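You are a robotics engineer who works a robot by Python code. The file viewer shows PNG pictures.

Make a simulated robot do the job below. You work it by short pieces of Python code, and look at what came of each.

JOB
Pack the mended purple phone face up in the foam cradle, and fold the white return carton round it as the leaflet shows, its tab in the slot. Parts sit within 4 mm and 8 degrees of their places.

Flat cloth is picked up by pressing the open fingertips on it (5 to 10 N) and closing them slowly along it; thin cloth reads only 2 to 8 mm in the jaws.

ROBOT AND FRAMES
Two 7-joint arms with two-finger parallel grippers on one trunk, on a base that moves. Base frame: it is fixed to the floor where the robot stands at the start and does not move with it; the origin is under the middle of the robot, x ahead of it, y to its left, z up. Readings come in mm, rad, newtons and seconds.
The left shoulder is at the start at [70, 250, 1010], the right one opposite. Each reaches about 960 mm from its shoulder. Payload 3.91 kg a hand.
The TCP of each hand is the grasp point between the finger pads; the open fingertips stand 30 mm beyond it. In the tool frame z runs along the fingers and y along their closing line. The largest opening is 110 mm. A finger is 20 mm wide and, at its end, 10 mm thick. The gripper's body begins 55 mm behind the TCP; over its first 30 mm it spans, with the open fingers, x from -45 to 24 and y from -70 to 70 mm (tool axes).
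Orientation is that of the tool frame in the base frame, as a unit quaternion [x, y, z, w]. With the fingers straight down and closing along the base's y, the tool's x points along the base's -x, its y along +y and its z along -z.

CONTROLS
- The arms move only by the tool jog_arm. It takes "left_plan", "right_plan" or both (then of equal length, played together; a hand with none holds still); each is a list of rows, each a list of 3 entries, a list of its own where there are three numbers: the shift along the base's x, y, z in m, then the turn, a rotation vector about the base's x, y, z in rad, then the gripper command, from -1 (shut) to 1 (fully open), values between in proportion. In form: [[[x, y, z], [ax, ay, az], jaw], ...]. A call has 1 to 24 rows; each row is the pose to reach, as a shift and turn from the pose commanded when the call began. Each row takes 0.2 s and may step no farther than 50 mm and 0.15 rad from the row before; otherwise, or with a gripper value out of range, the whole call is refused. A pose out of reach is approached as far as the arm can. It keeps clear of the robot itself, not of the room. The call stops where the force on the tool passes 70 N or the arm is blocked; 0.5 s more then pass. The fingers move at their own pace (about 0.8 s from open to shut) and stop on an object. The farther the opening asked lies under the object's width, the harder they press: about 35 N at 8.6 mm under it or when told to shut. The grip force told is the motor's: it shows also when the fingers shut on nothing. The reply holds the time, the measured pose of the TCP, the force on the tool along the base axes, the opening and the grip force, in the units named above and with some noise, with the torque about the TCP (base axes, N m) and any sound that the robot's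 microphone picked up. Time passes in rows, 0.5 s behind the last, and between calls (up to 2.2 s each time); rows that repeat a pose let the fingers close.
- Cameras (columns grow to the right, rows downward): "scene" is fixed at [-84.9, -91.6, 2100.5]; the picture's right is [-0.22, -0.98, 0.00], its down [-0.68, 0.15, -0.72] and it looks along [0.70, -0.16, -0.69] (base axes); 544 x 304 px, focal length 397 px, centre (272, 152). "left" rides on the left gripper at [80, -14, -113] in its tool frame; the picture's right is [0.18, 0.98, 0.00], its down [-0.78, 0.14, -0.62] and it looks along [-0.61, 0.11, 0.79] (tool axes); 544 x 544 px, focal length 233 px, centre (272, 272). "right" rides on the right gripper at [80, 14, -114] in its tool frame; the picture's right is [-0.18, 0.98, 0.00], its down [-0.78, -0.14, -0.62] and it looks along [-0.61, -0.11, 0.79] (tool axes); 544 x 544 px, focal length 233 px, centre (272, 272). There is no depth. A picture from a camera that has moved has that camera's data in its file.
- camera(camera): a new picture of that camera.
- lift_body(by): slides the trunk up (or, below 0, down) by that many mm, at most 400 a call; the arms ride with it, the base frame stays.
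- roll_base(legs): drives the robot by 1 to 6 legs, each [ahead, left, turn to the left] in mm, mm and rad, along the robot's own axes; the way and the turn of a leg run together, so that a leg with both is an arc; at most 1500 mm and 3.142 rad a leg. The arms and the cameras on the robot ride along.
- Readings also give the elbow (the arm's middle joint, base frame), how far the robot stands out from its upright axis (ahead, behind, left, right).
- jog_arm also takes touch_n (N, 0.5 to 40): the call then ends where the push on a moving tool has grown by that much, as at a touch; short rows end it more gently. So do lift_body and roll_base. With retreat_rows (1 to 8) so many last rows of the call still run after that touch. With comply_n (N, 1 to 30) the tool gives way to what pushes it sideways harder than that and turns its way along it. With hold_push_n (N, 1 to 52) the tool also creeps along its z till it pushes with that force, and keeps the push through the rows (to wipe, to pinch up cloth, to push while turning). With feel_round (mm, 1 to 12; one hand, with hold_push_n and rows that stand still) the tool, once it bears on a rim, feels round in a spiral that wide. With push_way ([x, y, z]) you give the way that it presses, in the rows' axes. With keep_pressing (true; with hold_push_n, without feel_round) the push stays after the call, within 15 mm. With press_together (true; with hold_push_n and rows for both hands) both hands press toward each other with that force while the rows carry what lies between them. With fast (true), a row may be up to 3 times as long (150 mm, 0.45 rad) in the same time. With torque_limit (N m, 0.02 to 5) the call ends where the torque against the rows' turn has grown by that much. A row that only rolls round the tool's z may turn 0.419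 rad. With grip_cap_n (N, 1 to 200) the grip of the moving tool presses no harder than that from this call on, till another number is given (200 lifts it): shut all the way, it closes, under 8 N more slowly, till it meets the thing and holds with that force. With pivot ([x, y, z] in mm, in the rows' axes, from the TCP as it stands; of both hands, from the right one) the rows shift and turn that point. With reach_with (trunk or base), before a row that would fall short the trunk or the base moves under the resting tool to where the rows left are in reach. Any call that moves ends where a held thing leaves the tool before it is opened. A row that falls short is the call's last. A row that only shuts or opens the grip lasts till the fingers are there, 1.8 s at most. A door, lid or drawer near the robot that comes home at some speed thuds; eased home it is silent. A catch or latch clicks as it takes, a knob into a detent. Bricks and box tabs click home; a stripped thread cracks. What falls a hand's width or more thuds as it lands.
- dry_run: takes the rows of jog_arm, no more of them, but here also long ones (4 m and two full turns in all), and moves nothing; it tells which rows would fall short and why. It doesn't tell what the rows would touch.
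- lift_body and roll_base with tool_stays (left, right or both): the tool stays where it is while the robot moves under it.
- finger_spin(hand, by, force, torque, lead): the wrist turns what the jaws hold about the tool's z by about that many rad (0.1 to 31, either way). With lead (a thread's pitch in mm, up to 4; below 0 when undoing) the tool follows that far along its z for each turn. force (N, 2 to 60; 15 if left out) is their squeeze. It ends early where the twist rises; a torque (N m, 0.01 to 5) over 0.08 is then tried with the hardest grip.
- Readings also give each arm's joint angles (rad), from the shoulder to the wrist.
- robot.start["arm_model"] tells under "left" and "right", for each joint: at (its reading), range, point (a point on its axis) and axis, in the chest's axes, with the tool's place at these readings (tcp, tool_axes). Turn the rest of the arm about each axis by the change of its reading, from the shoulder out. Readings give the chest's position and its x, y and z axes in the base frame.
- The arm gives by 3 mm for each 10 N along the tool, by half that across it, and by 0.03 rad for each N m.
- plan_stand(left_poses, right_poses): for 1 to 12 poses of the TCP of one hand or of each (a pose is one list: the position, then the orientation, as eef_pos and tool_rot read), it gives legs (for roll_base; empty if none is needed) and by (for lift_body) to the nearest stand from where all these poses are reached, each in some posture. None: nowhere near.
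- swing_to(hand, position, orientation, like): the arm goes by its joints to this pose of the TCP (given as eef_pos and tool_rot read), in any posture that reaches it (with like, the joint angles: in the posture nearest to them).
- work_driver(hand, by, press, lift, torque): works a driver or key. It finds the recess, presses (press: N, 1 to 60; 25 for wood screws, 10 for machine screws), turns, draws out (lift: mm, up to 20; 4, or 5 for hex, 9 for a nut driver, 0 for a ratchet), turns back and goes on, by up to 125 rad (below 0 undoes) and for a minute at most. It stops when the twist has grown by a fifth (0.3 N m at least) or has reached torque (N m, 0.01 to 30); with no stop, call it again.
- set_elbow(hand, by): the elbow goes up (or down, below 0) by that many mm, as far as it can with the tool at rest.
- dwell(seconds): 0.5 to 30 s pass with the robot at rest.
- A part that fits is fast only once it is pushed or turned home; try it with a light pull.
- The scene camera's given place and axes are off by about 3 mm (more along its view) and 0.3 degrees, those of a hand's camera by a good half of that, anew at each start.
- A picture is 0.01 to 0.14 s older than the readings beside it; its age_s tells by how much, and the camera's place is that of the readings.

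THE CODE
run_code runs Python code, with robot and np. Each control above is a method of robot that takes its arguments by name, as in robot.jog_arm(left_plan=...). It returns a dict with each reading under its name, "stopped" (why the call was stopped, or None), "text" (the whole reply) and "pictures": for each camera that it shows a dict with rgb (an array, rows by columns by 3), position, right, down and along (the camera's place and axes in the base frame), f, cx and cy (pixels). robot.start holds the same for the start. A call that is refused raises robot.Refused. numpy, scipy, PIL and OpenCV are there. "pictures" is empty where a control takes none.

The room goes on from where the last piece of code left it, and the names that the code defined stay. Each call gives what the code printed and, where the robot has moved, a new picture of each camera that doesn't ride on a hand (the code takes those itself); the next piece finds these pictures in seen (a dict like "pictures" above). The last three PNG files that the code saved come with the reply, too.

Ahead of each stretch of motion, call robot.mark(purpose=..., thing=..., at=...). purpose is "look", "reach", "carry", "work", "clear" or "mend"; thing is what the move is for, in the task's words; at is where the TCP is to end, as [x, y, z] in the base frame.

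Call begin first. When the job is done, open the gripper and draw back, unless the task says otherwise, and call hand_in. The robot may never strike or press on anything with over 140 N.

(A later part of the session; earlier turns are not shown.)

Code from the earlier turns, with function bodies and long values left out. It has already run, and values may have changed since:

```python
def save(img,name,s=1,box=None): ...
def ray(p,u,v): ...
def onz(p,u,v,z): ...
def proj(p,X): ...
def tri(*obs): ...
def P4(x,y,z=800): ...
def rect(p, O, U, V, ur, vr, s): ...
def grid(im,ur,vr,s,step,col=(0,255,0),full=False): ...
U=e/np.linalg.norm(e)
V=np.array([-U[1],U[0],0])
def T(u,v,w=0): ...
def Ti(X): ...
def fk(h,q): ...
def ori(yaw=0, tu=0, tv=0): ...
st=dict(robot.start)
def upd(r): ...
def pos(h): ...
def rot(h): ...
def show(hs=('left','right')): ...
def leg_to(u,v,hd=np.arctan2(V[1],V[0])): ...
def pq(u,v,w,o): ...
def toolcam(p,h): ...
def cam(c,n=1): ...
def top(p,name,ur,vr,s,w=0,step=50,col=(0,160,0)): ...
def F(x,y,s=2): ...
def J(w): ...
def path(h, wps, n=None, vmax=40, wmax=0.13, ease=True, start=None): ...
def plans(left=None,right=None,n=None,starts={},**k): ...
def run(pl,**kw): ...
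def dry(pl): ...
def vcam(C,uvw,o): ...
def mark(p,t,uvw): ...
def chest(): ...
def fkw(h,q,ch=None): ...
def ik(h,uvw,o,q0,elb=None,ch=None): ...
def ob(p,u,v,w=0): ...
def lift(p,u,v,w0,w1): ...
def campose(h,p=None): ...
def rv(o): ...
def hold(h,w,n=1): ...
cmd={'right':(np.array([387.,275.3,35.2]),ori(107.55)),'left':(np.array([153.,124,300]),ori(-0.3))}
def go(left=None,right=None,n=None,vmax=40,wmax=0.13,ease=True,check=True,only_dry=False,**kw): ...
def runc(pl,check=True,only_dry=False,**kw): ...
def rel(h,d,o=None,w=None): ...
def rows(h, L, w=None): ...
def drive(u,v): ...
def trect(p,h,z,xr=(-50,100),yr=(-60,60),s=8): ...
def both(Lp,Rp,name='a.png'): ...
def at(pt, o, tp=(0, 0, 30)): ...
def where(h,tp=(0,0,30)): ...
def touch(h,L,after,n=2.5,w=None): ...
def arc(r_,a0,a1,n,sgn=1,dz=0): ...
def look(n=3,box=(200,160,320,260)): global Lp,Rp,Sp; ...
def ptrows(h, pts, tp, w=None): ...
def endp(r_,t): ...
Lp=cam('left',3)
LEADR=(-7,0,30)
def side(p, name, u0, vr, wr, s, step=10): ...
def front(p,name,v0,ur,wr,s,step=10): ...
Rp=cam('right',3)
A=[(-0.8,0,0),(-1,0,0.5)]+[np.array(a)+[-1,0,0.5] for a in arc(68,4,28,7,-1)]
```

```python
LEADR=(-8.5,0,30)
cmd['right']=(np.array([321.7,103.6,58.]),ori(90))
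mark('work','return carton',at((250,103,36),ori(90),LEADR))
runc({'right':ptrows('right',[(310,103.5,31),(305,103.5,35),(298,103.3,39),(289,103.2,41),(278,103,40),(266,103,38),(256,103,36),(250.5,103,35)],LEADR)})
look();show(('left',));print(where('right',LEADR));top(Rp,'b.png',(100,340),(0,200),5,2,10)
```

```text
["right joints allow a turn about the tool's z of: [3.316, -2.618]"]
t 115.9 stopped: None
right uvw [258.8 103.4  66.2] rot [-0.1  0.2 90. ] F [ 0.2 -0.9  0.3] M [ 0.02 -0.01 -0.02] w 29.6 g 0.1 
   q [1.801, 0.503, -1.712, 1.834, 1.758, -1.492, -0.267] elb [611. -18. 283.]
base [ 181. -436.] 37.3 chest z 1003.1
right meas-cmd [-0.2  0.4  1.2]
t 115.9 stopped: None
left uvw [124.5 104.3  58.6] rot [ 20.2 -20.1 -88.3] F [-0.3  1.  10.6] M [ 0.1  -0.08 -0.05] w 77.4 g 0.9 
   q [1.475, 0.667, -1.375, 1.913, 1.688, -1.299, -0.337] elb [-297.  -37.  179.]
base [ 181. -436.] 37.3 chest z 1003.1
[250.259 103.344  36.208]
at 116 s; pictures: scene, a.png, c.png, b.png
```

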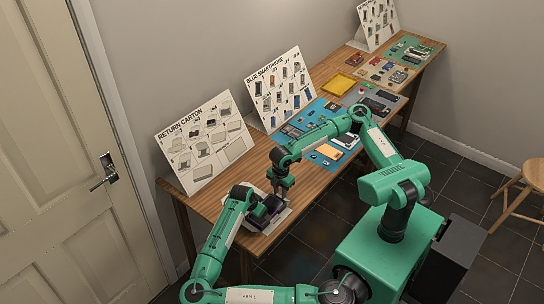

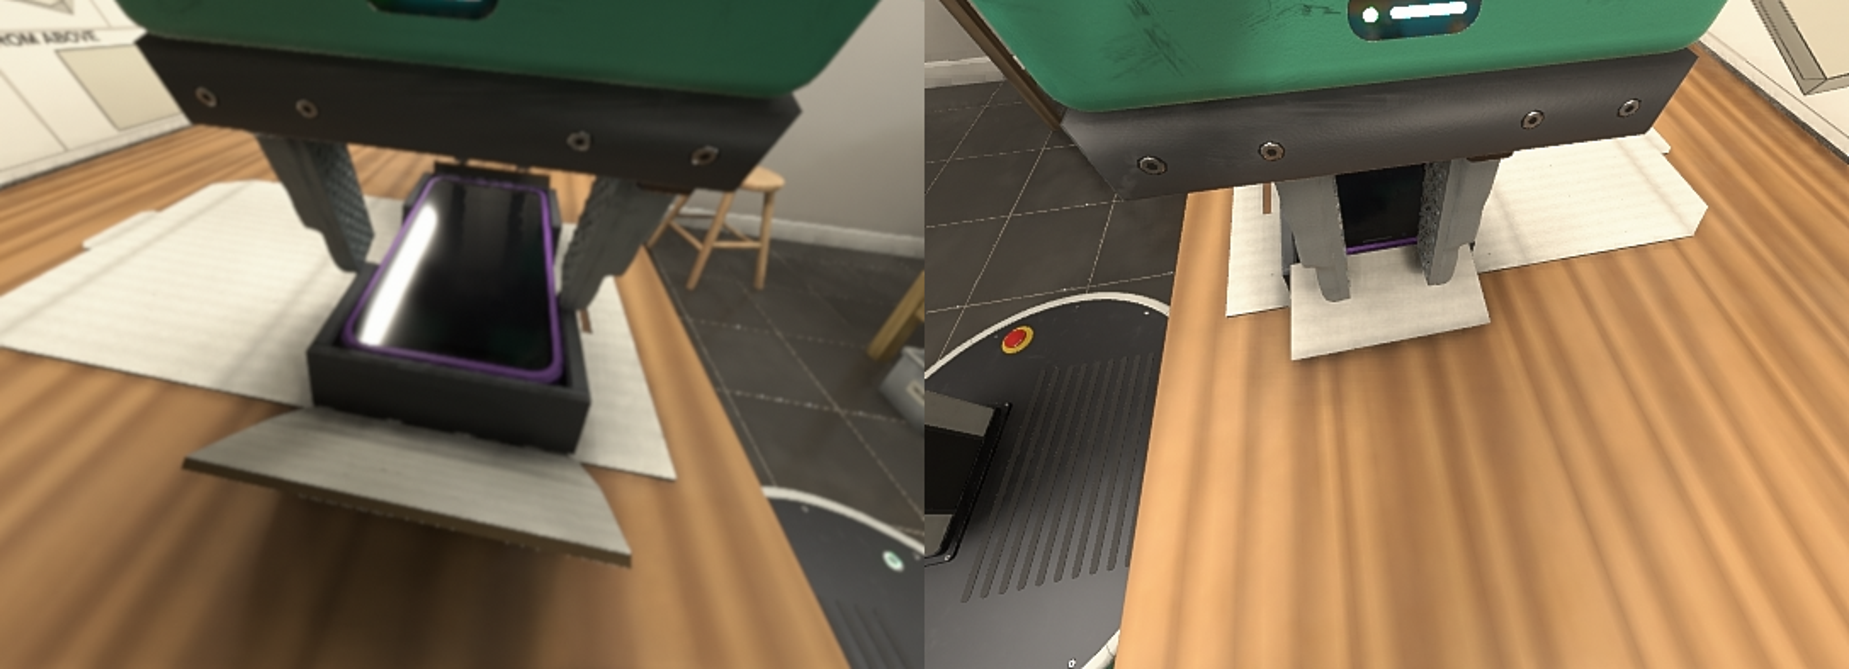

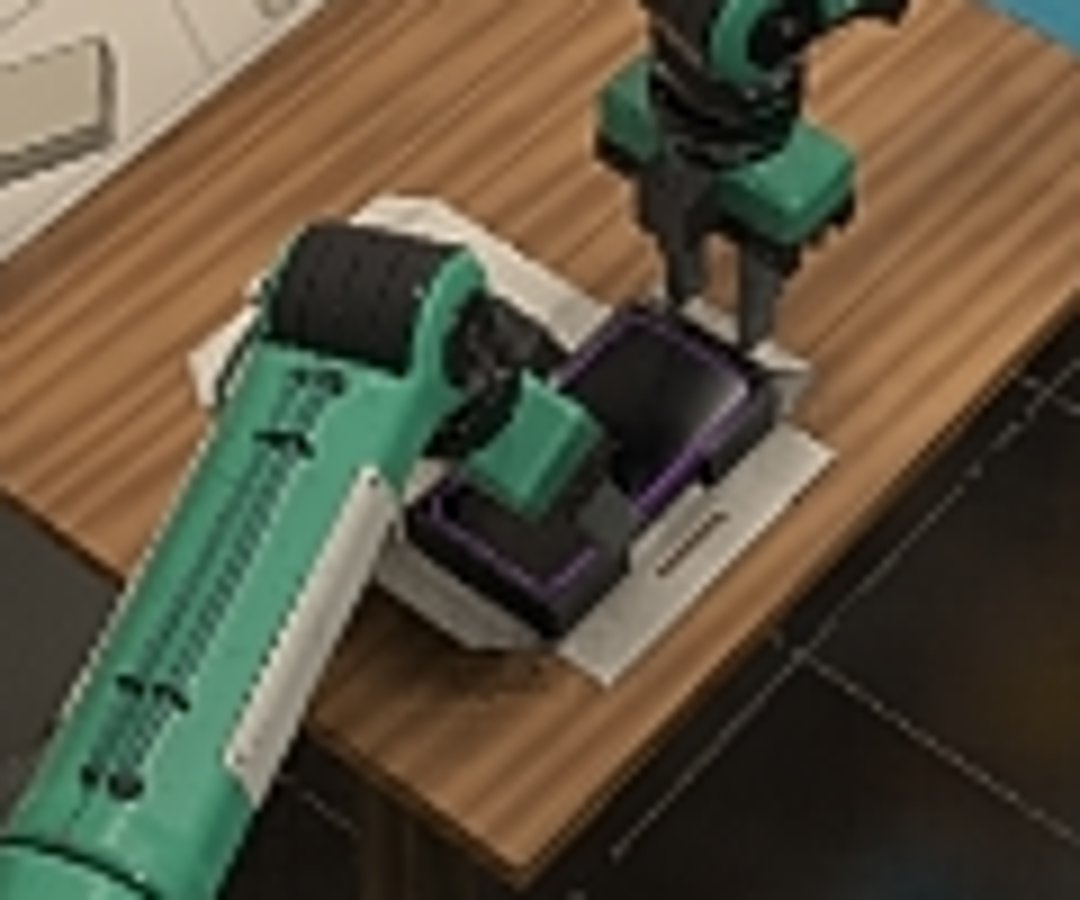

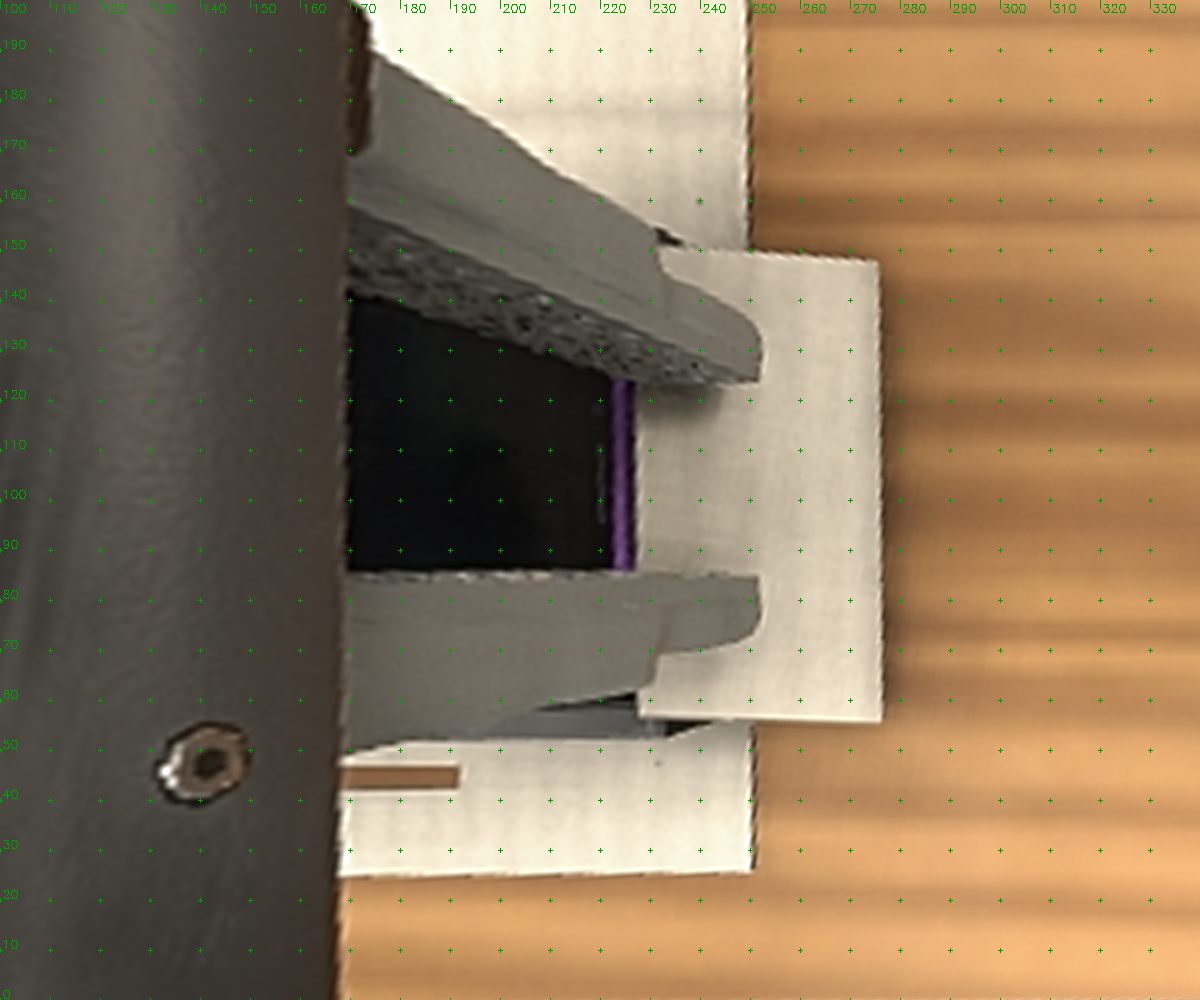

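```python
mark('mend','return carton',(277,103,45))
go(right=[((266,103,82),ori(85),30),((277,103,90),ori(0),44)],vmax=14,wmax=0.135)
look();show(('left',));front(Rp,'b.png',58,(200,340),(-10,80),8);print(Ti(Rp['position']))
```

```text
["right joints allow a turn about the tool's z of: [2.094, -4.189]"]
t 119.2 stopped: None
right uvw [276.9 101.8  89.3] rot [ 0.   0.4 -0.1] F [ 0.6 -0.4  0.1] M [-0.01 -0.02  0.01] w 43.7 g 0.1 
   q [1.932, 0.536, -1.812, 1.848, 1.855, -1.435, 1.253] elb [619. -39. 324.]
base [ 181. -436.] 37.3 chest z 1002.6
right meas-cmd [-0.1 -1.2 -0.7]
t 119.2 stopped: None
left uvw [124.5 104.3  58.6] rot [ 20.2 -20.1 -88.3] F [-0.5  1.4 10.6] M [ 0.06 -0.04  0.01] w 77.4 g 0.5 
   q [1.475, 0.667, -1.375, 1.913, 1.688, -1.299, -0.337] elb [-297.  -37.  179.]
base [ 181. -436.] 37.3 chest z 1002.6
[263.228  22.09  204.5  ]
at 119 s; pictures: scene, a.png, c.png, b.png
```

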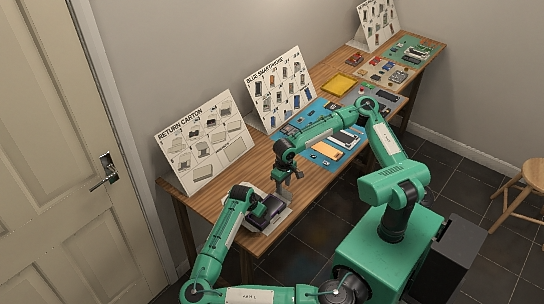

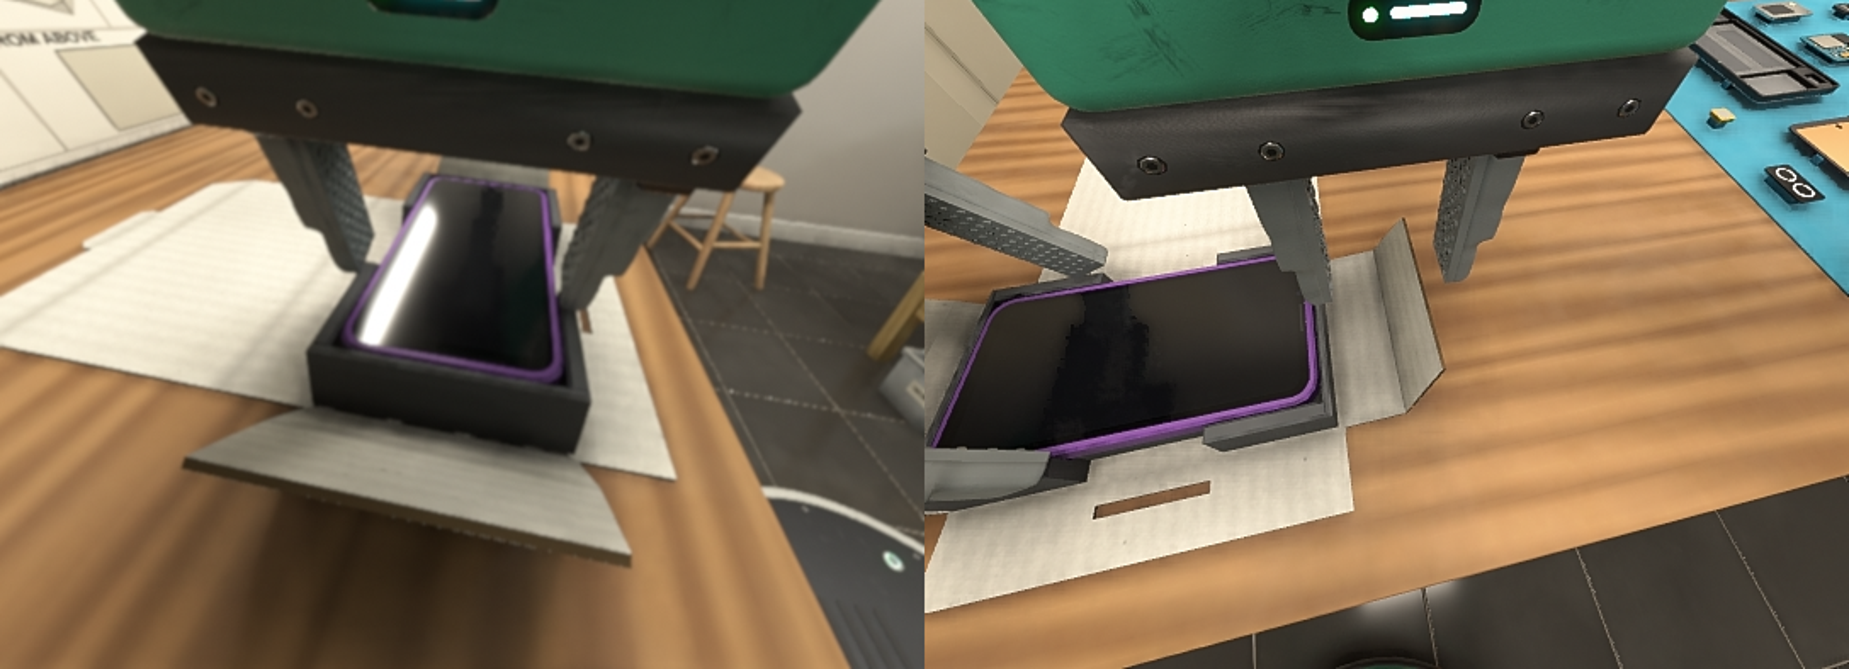

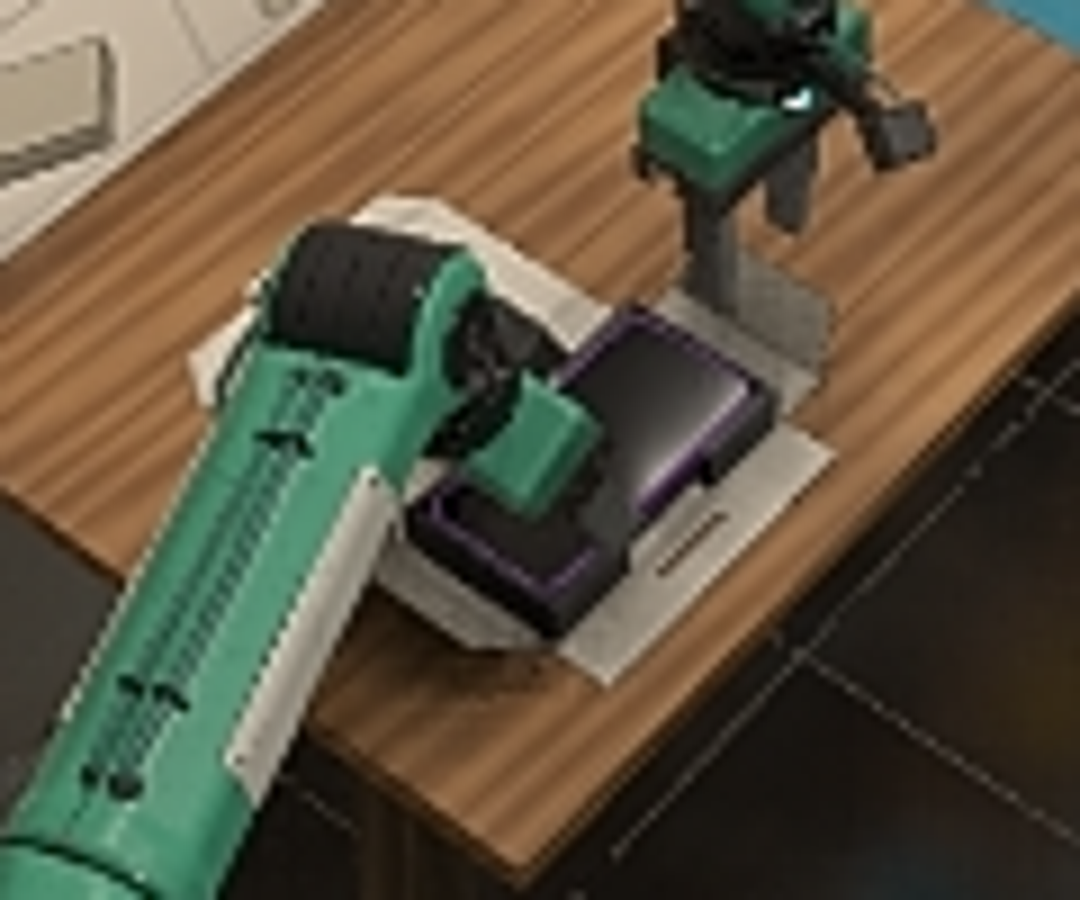

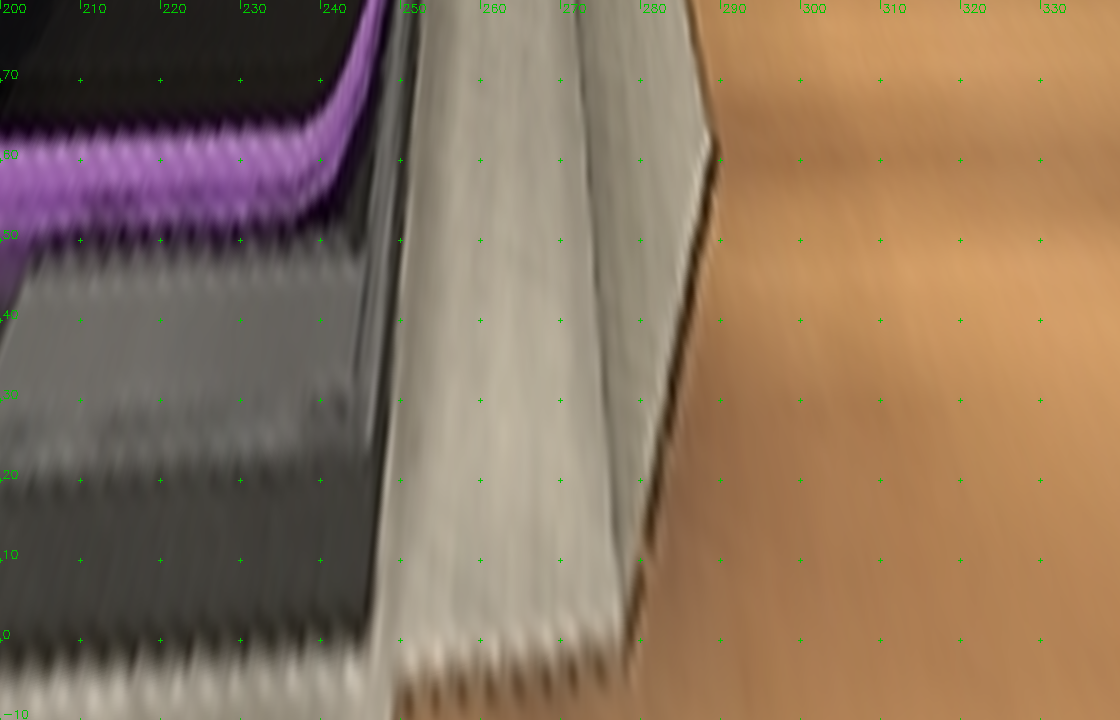

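```python
go(right=[((282,102,66),None,36),((281.5,102,47),None,34)],n=5)
runc({'right':rows('right',[((-1.5,0,0),None,16),((-2.3,0,0),None,0)])},grip_cap_n=9)
if st['right_grip_width']<5:
    mark('work','return carton',(248,102,73))
    runc({'right':rows('right',arc(28.7,6,94,10,-1))})
look();show(('left',));front(Rp,'b.png',58,(200,340),(-10,110),6);print(Ti(Rp['position']))
```

```text
["right joints allow a turn about the tool's z of: [1.745, -4.189]"]
t 120.6 stopped: None
right uvw [281.2 101.8  47.2] rot [-0.1  0.3 -0. ] F [ 0.5 -0.   0.6] M [ 0.   -0.01  0.01] w 35.7 g 0.0 
   q [1.868, 0.545, -1.843, 1.873, 1.782, -1.384, 1.267] elb [623. -28. 300.]
base [ 181. -436.] 37.3 chest z 1002.6
right meas-cmd [-0.3 -0.2  0.2]
["right joints allow a turn about the tool's z of: [1.745, -4.189]"]
t 122.9 stopped: None
right uvw [277.9 100.7  47.5] rot [0.1 0.3 0.1] F [-1.4  2.3 -0.6] M [-0.01  0.07  0.05] w 1.8 g 7.3 
   q [1.868, 0.539, -1.84, 1.871, 1.778, -1.384, 1.271] elb [624. -29. 302.]
base [ 181. -436.] 37.3 chest z 1002.6
right meas-cmd [-1.3 -1.3  0.5]
["right joints allow a turn about the tool's z of: [1.745, -4.189]"]
t 125.4 stopped: None
right uvw [249.6 101.8  73.8] rot [ 0.   0.1 -0. ] F [ 1.6 -1.1 -3.9] M [ 0.01 -0.07  0.07] w 1.8 g 7.4 
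   q [1.899, 0.468, -1.812, 1.827, 1.831, -1.412, 1.295] elb [597. -21. 317.]
base [ 181. -436.] 37.3 chest z 1003.3
right meas-cmd [ 0.9 -0.2  1.2]
t 125.4 stopped: None
left uvw [124.4 104.1  58.9] rot [ 20.2 -20.2 -88.3] F [-0.6  0.9 11.8] M [ 0.05 -0.08 -0.06] w 77.3 g 0.1 
   q [1.475, 0.667, -1.375, 1.915, 1.686, -1.299, -0.335] elb [-298.  -37.  177.]
base [ 181. -436.] 37.3 chest z 1003.3
[236.084  20.89  187.9  ]
at 125 s; pictures: scene, a.png, c.png, b.png
```

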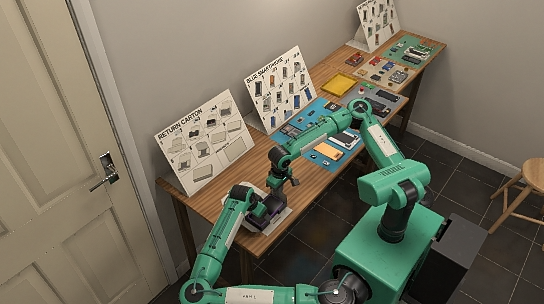

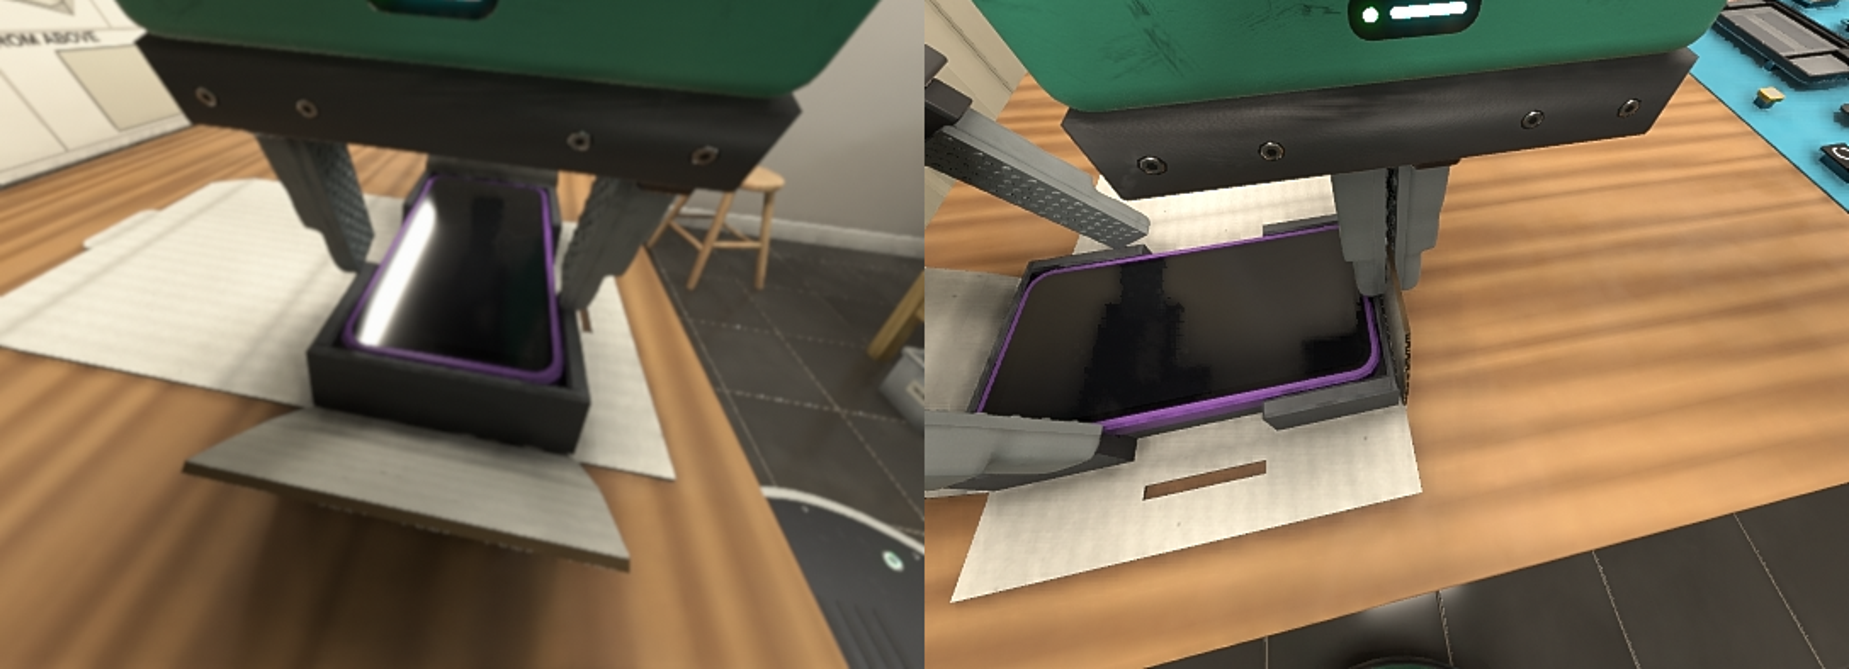

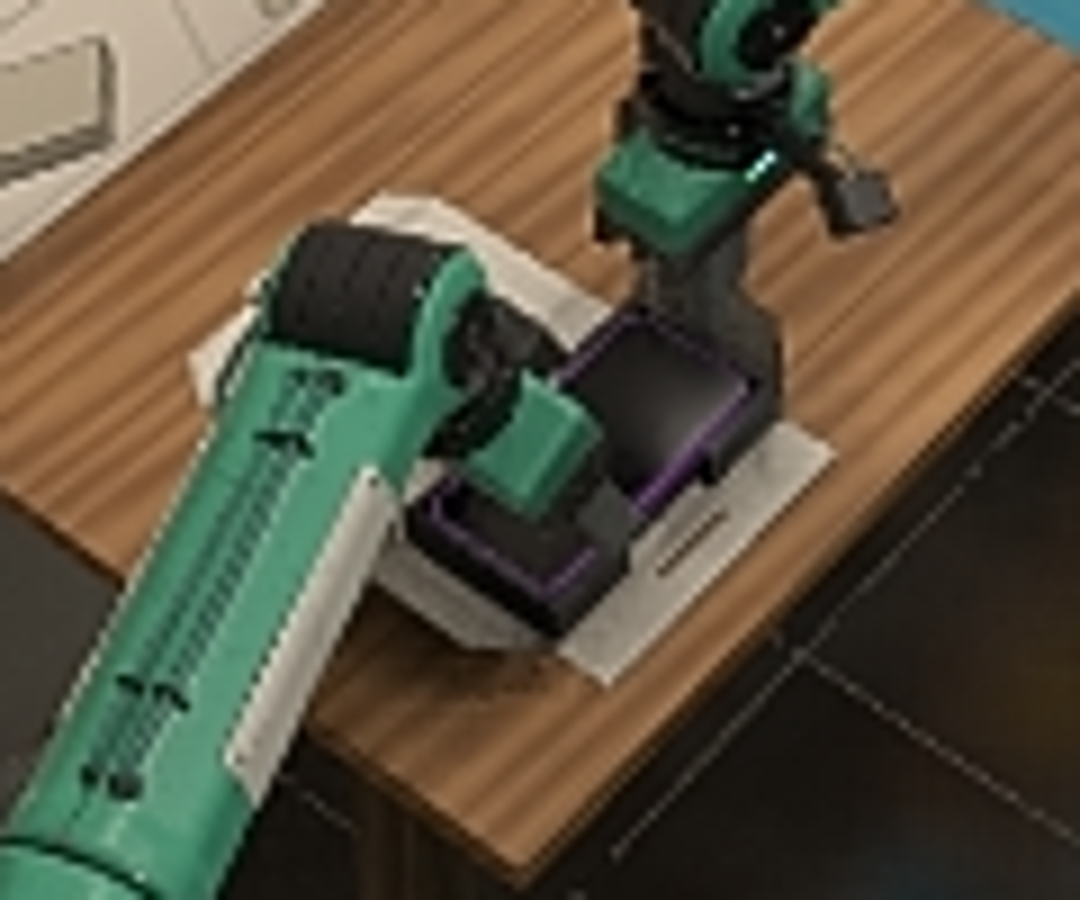

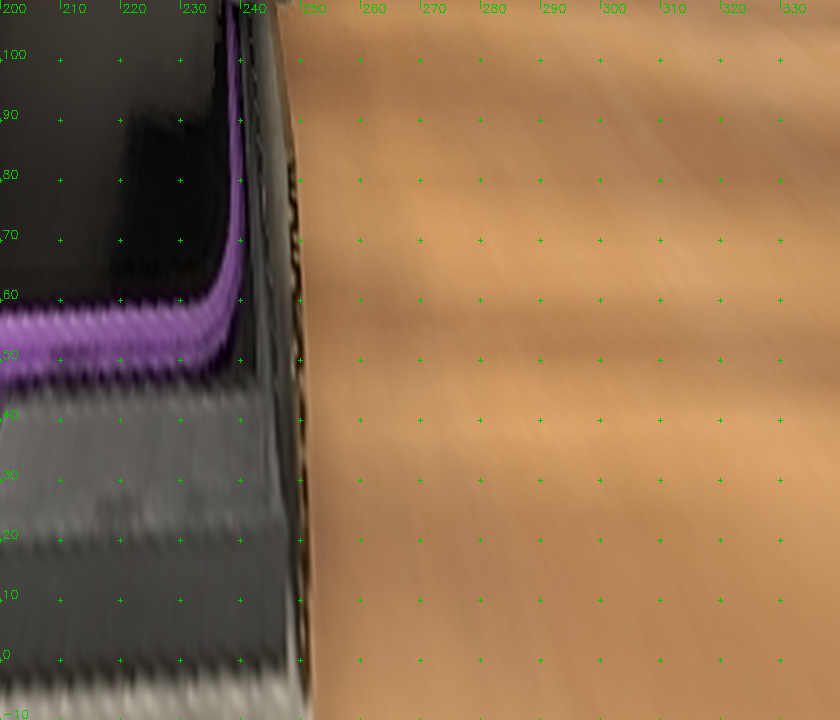

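```python
runc({'right':rows('right',[(-1.5,0,-0.7),(-2.8,0,-1),((-2.8,0,-1),None,40)])},grip_cap_n=30)
oF=ori(0.7,-2,0.3)
mark('reach','return carton',at((213,21,1),oF,LEADR))
go(right=[((255,70,78),None,50),((250,28,72),None,70),((225,14,52),oF,90),(at((213,20,4.5),oF,LEADR),oF,90)],vmax=18)
look();show(('left',));top(Rp,'b.png',(80,320),(-20,130),6,2,10);print(Ti(Rp['position']),where('right',(-8.5,50,30)),where('right',(-8.5,-50,30)))
```

```text
["right joints allow a turn about the tool's z of: [1.745, -4.189]"]
t 126.4 stopped: None
right uvw [245.9 102.5  72.6] rot [ 0.4  0.2 -0.4] F [ 0.3  0.4 -0.4] M [ 0.03 -0.03 -0.03] w 40.3 g 0.4 
   q [1.897, 0.459, -1.812, 1.826, 1.824, -1.407, 1.307] elb [594. -18. 318.]
base [ 181. -436.] 37.3 chest z 1003.3
right meas-cmd [0.1 0.5 1. ]
["right joints allow a turn about the tool's z of: [2.094, -4.538]"]
t 128.5 stopped: None
right uvw [213.2  12.1  34.7] rot [-1.7  0.3  0.7] F [ 0.1  0.3 -0.9] M [ 0.02 -0.03  0.01] w 90.5 g 0.2 
   q [1.866, 0.405, -1.82, 2.035, 1.789, -1.332, 1.546] elb [574.  -8. 307.]
base [ 181. -436.] 37.3 chest z 1003.0
right meas-cmd [-0.1 -0.5 -0.1]
t 128.5 stopped: None
left uvw [124.1 104.3  58.6] rot [ 20.2 -20.2 -88.3] F [ 0.1  1.2 10. ] M [ 0.09 -0.07 -0.02] w 77.3 g 0.2 
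   q [1.473, 0.668, -1.374, 1.913, 1.686, -1.299, -0.335] elb [-299.  -36.  175.]
base [ 181. -436.] 37.3 chest z 1003.0
[199.596 -66.504 151.5  ] [162.899  19.1     4.768] [262.89   20.304   4.156]
at 129 s; pictures: scene, a.png, c.png, b.png
```

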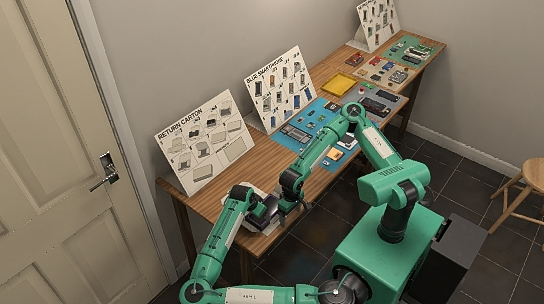

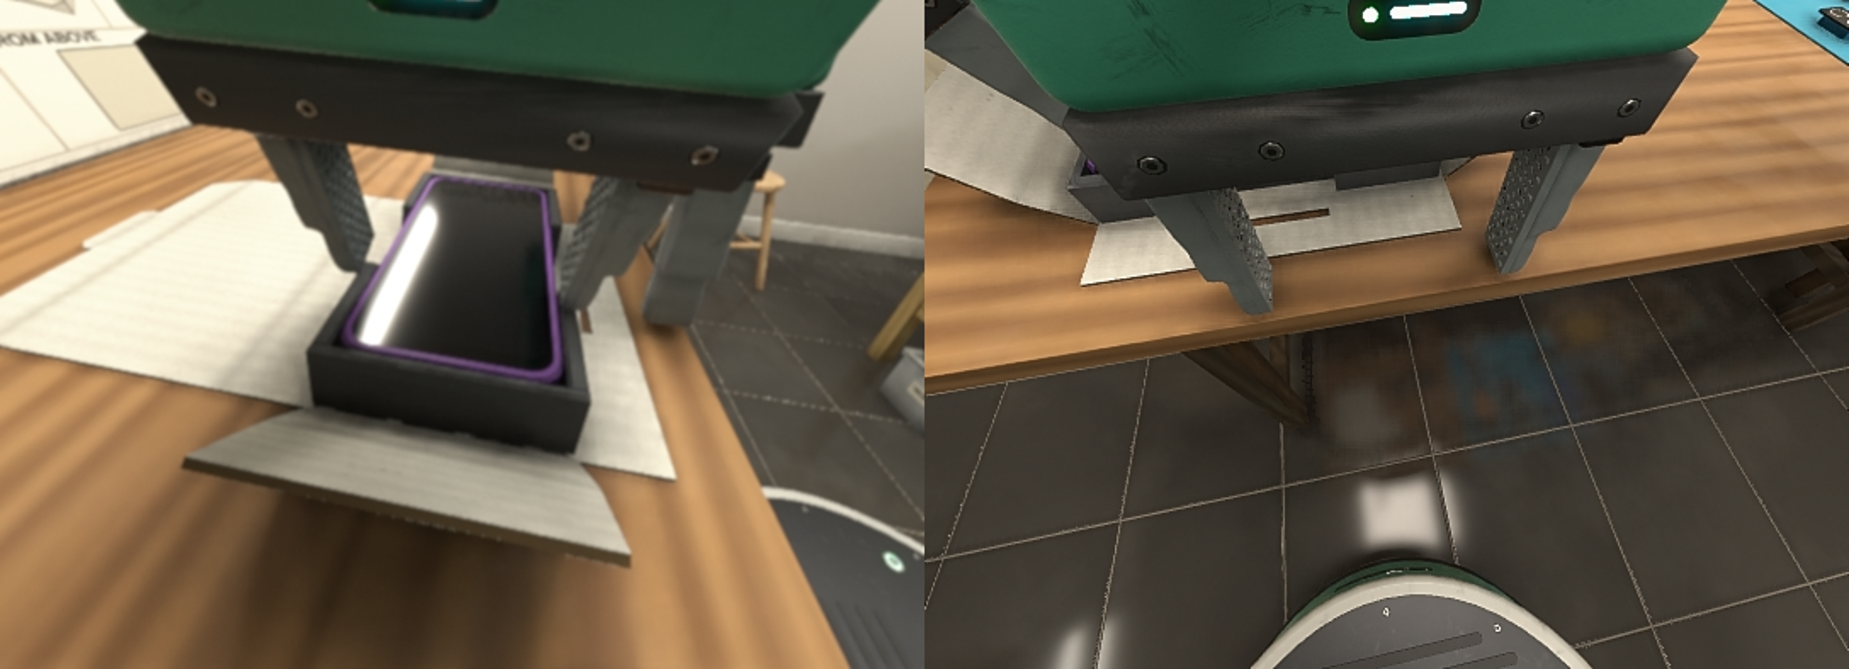

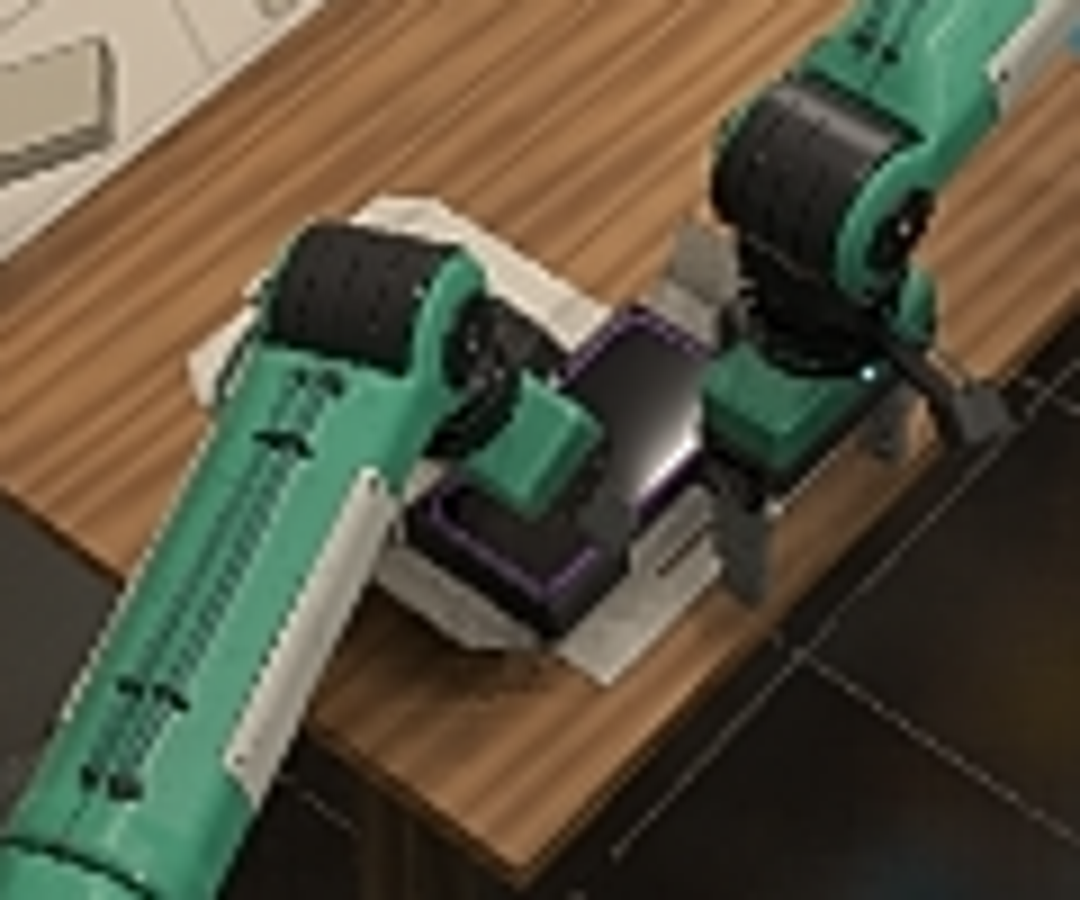

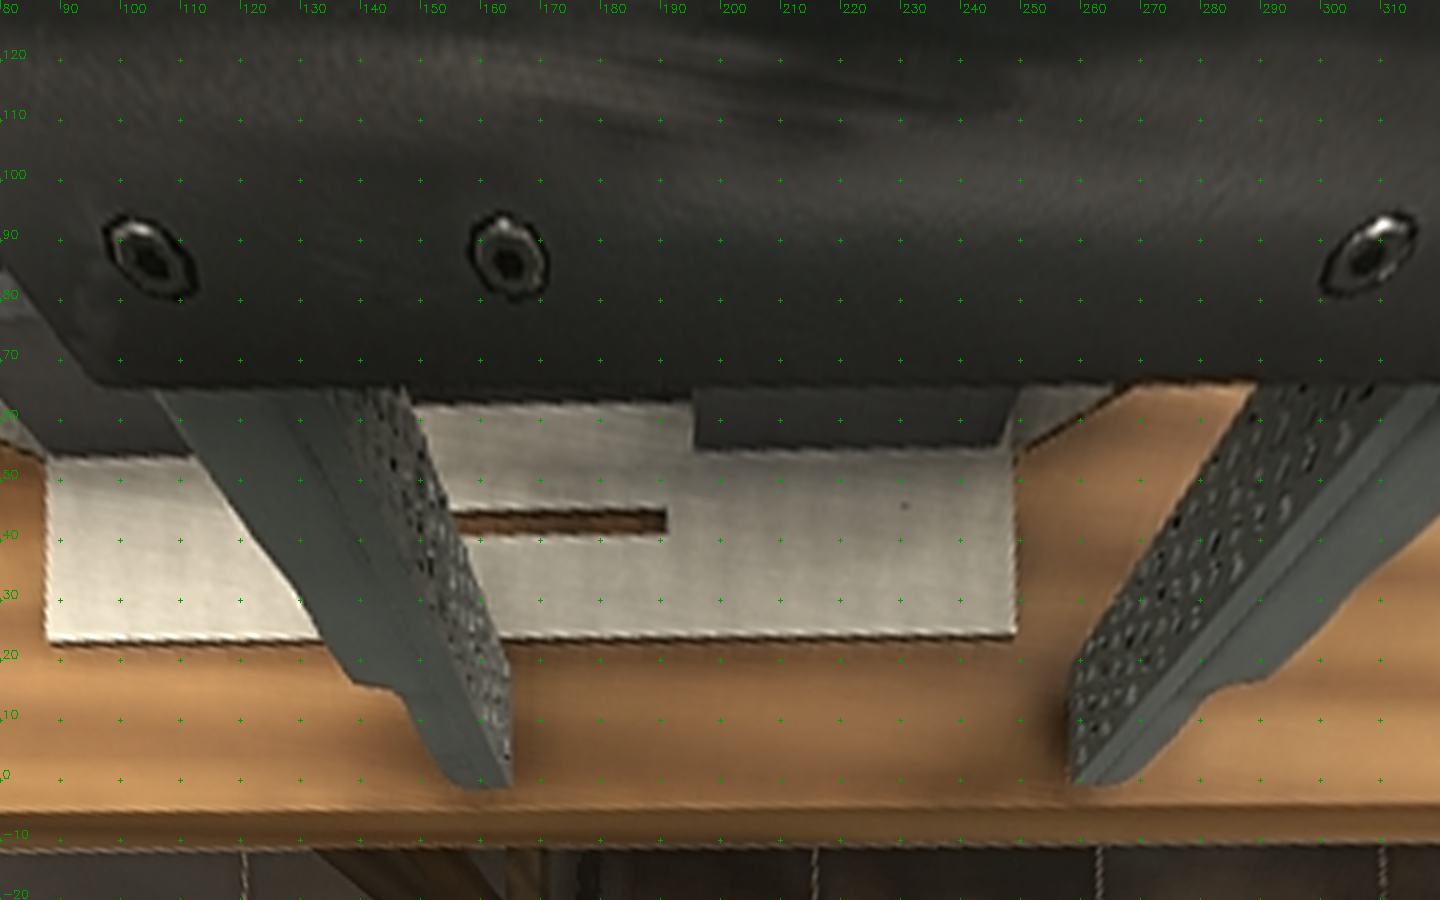

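```python
mark('work','return carton',(213,45,57))
runc({'left':rows('left',[(0,0,0)]*2)},hold_push_n=18,keep_pressing=True,push_way=[0,0,-1])
touch('right',[((0,2.5,-z),(0,-0.9,0)) for z in (2,3.5,4.5,5.5,6.5,7.5,8.5,9.5)],[(0,0,-0.6)])
r=runc({'right':rows('right',[(0,1.5,0),(0,3,0),(0,3.5,0),(0,3.5,0),(0,3.5,0)])},hold_push_n=9,push_way=[float(x) for x in V],keep_pressing=True)
look();show(('left',));top(Rp,'b.png',(80,320),(-20,130),6,1,10)
save(Lp['rgb'][::-1,::-1],'c.png',8,(320,280,440,400))
```

```text
["left joints allow a turn about the tool's z of: [2.618, -3.316]"]
t 129.1 stopped: None
left uvw [124.1 104.2  58.5] rot [ 20.2 -20.2 -88.3] F [ 0.5 -1.  17. ] M [ 0.01 -0.06  0.04] w 77.3 g 0.6 
   q [1.471, 0.667, -1.374, 1.911, 1.686, -1.297, -0.337] elb [-299.  -36.  175.]
base [ 181. -436.] 37.3 chest z 1004.6
left meas-cmd [0. 0. 0.]
["right joints allow a turn about the tool's z of: [2.094, -4.538]", 'a touch in row 6; it went on from row 9']
t 131.1 stopped: None
right uvw [212.3  14.8  30.8] rot [-1.8 -0.1  0.7] F [-0.4  0.3  1. ] M [ 0.02  0.09 -0.02] w 90.2 g 0.3 
   q [1.861, 0.4, -1.827, 2.023, 1.782, -1.335, 1.541] elb [573.  -4. 306.]
base [ 181. -436.] 37.3 chest z 1004.4
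tip [212.3  13.9   0.8]
["right joints allow a turn about the tool's z of: [2.094, -4.538]"]
t 132.3 stopped: None
right uvw [213.2  19.9  29.8] rot [-2.3 -0.3  1.4] F [ 0.2 -7.   1.1] M [-0.22  0.07  0.33] w 90.5 g 0.0 
   q [1.852, 0.4, -1.826, 2.002, 1.791, -1.344, 1.504] elb [573.  -6. 304.]
base [ 181. -436.] 37.3 chest z 1004.0
right meas-cmd [0. 0. 0.]
t 132.3 stopped: None
left uvw [124.1 104.3  58.5] rot [ 20.2 -20.2 -88.3] F [-0.2  0.2 17.9] M [-0.01 -0.03  0.02] w 77.3 g 0.1 
   q [1.47, 0.667, -1.374, 1.908, 1.686, -1.299, -0.339] elb [-297.  -35.  177.]
base [ 181. -436.] 37.3 chest z 1004.0
at 132 s; pictures: scene, a.png, b.png, c.png
```

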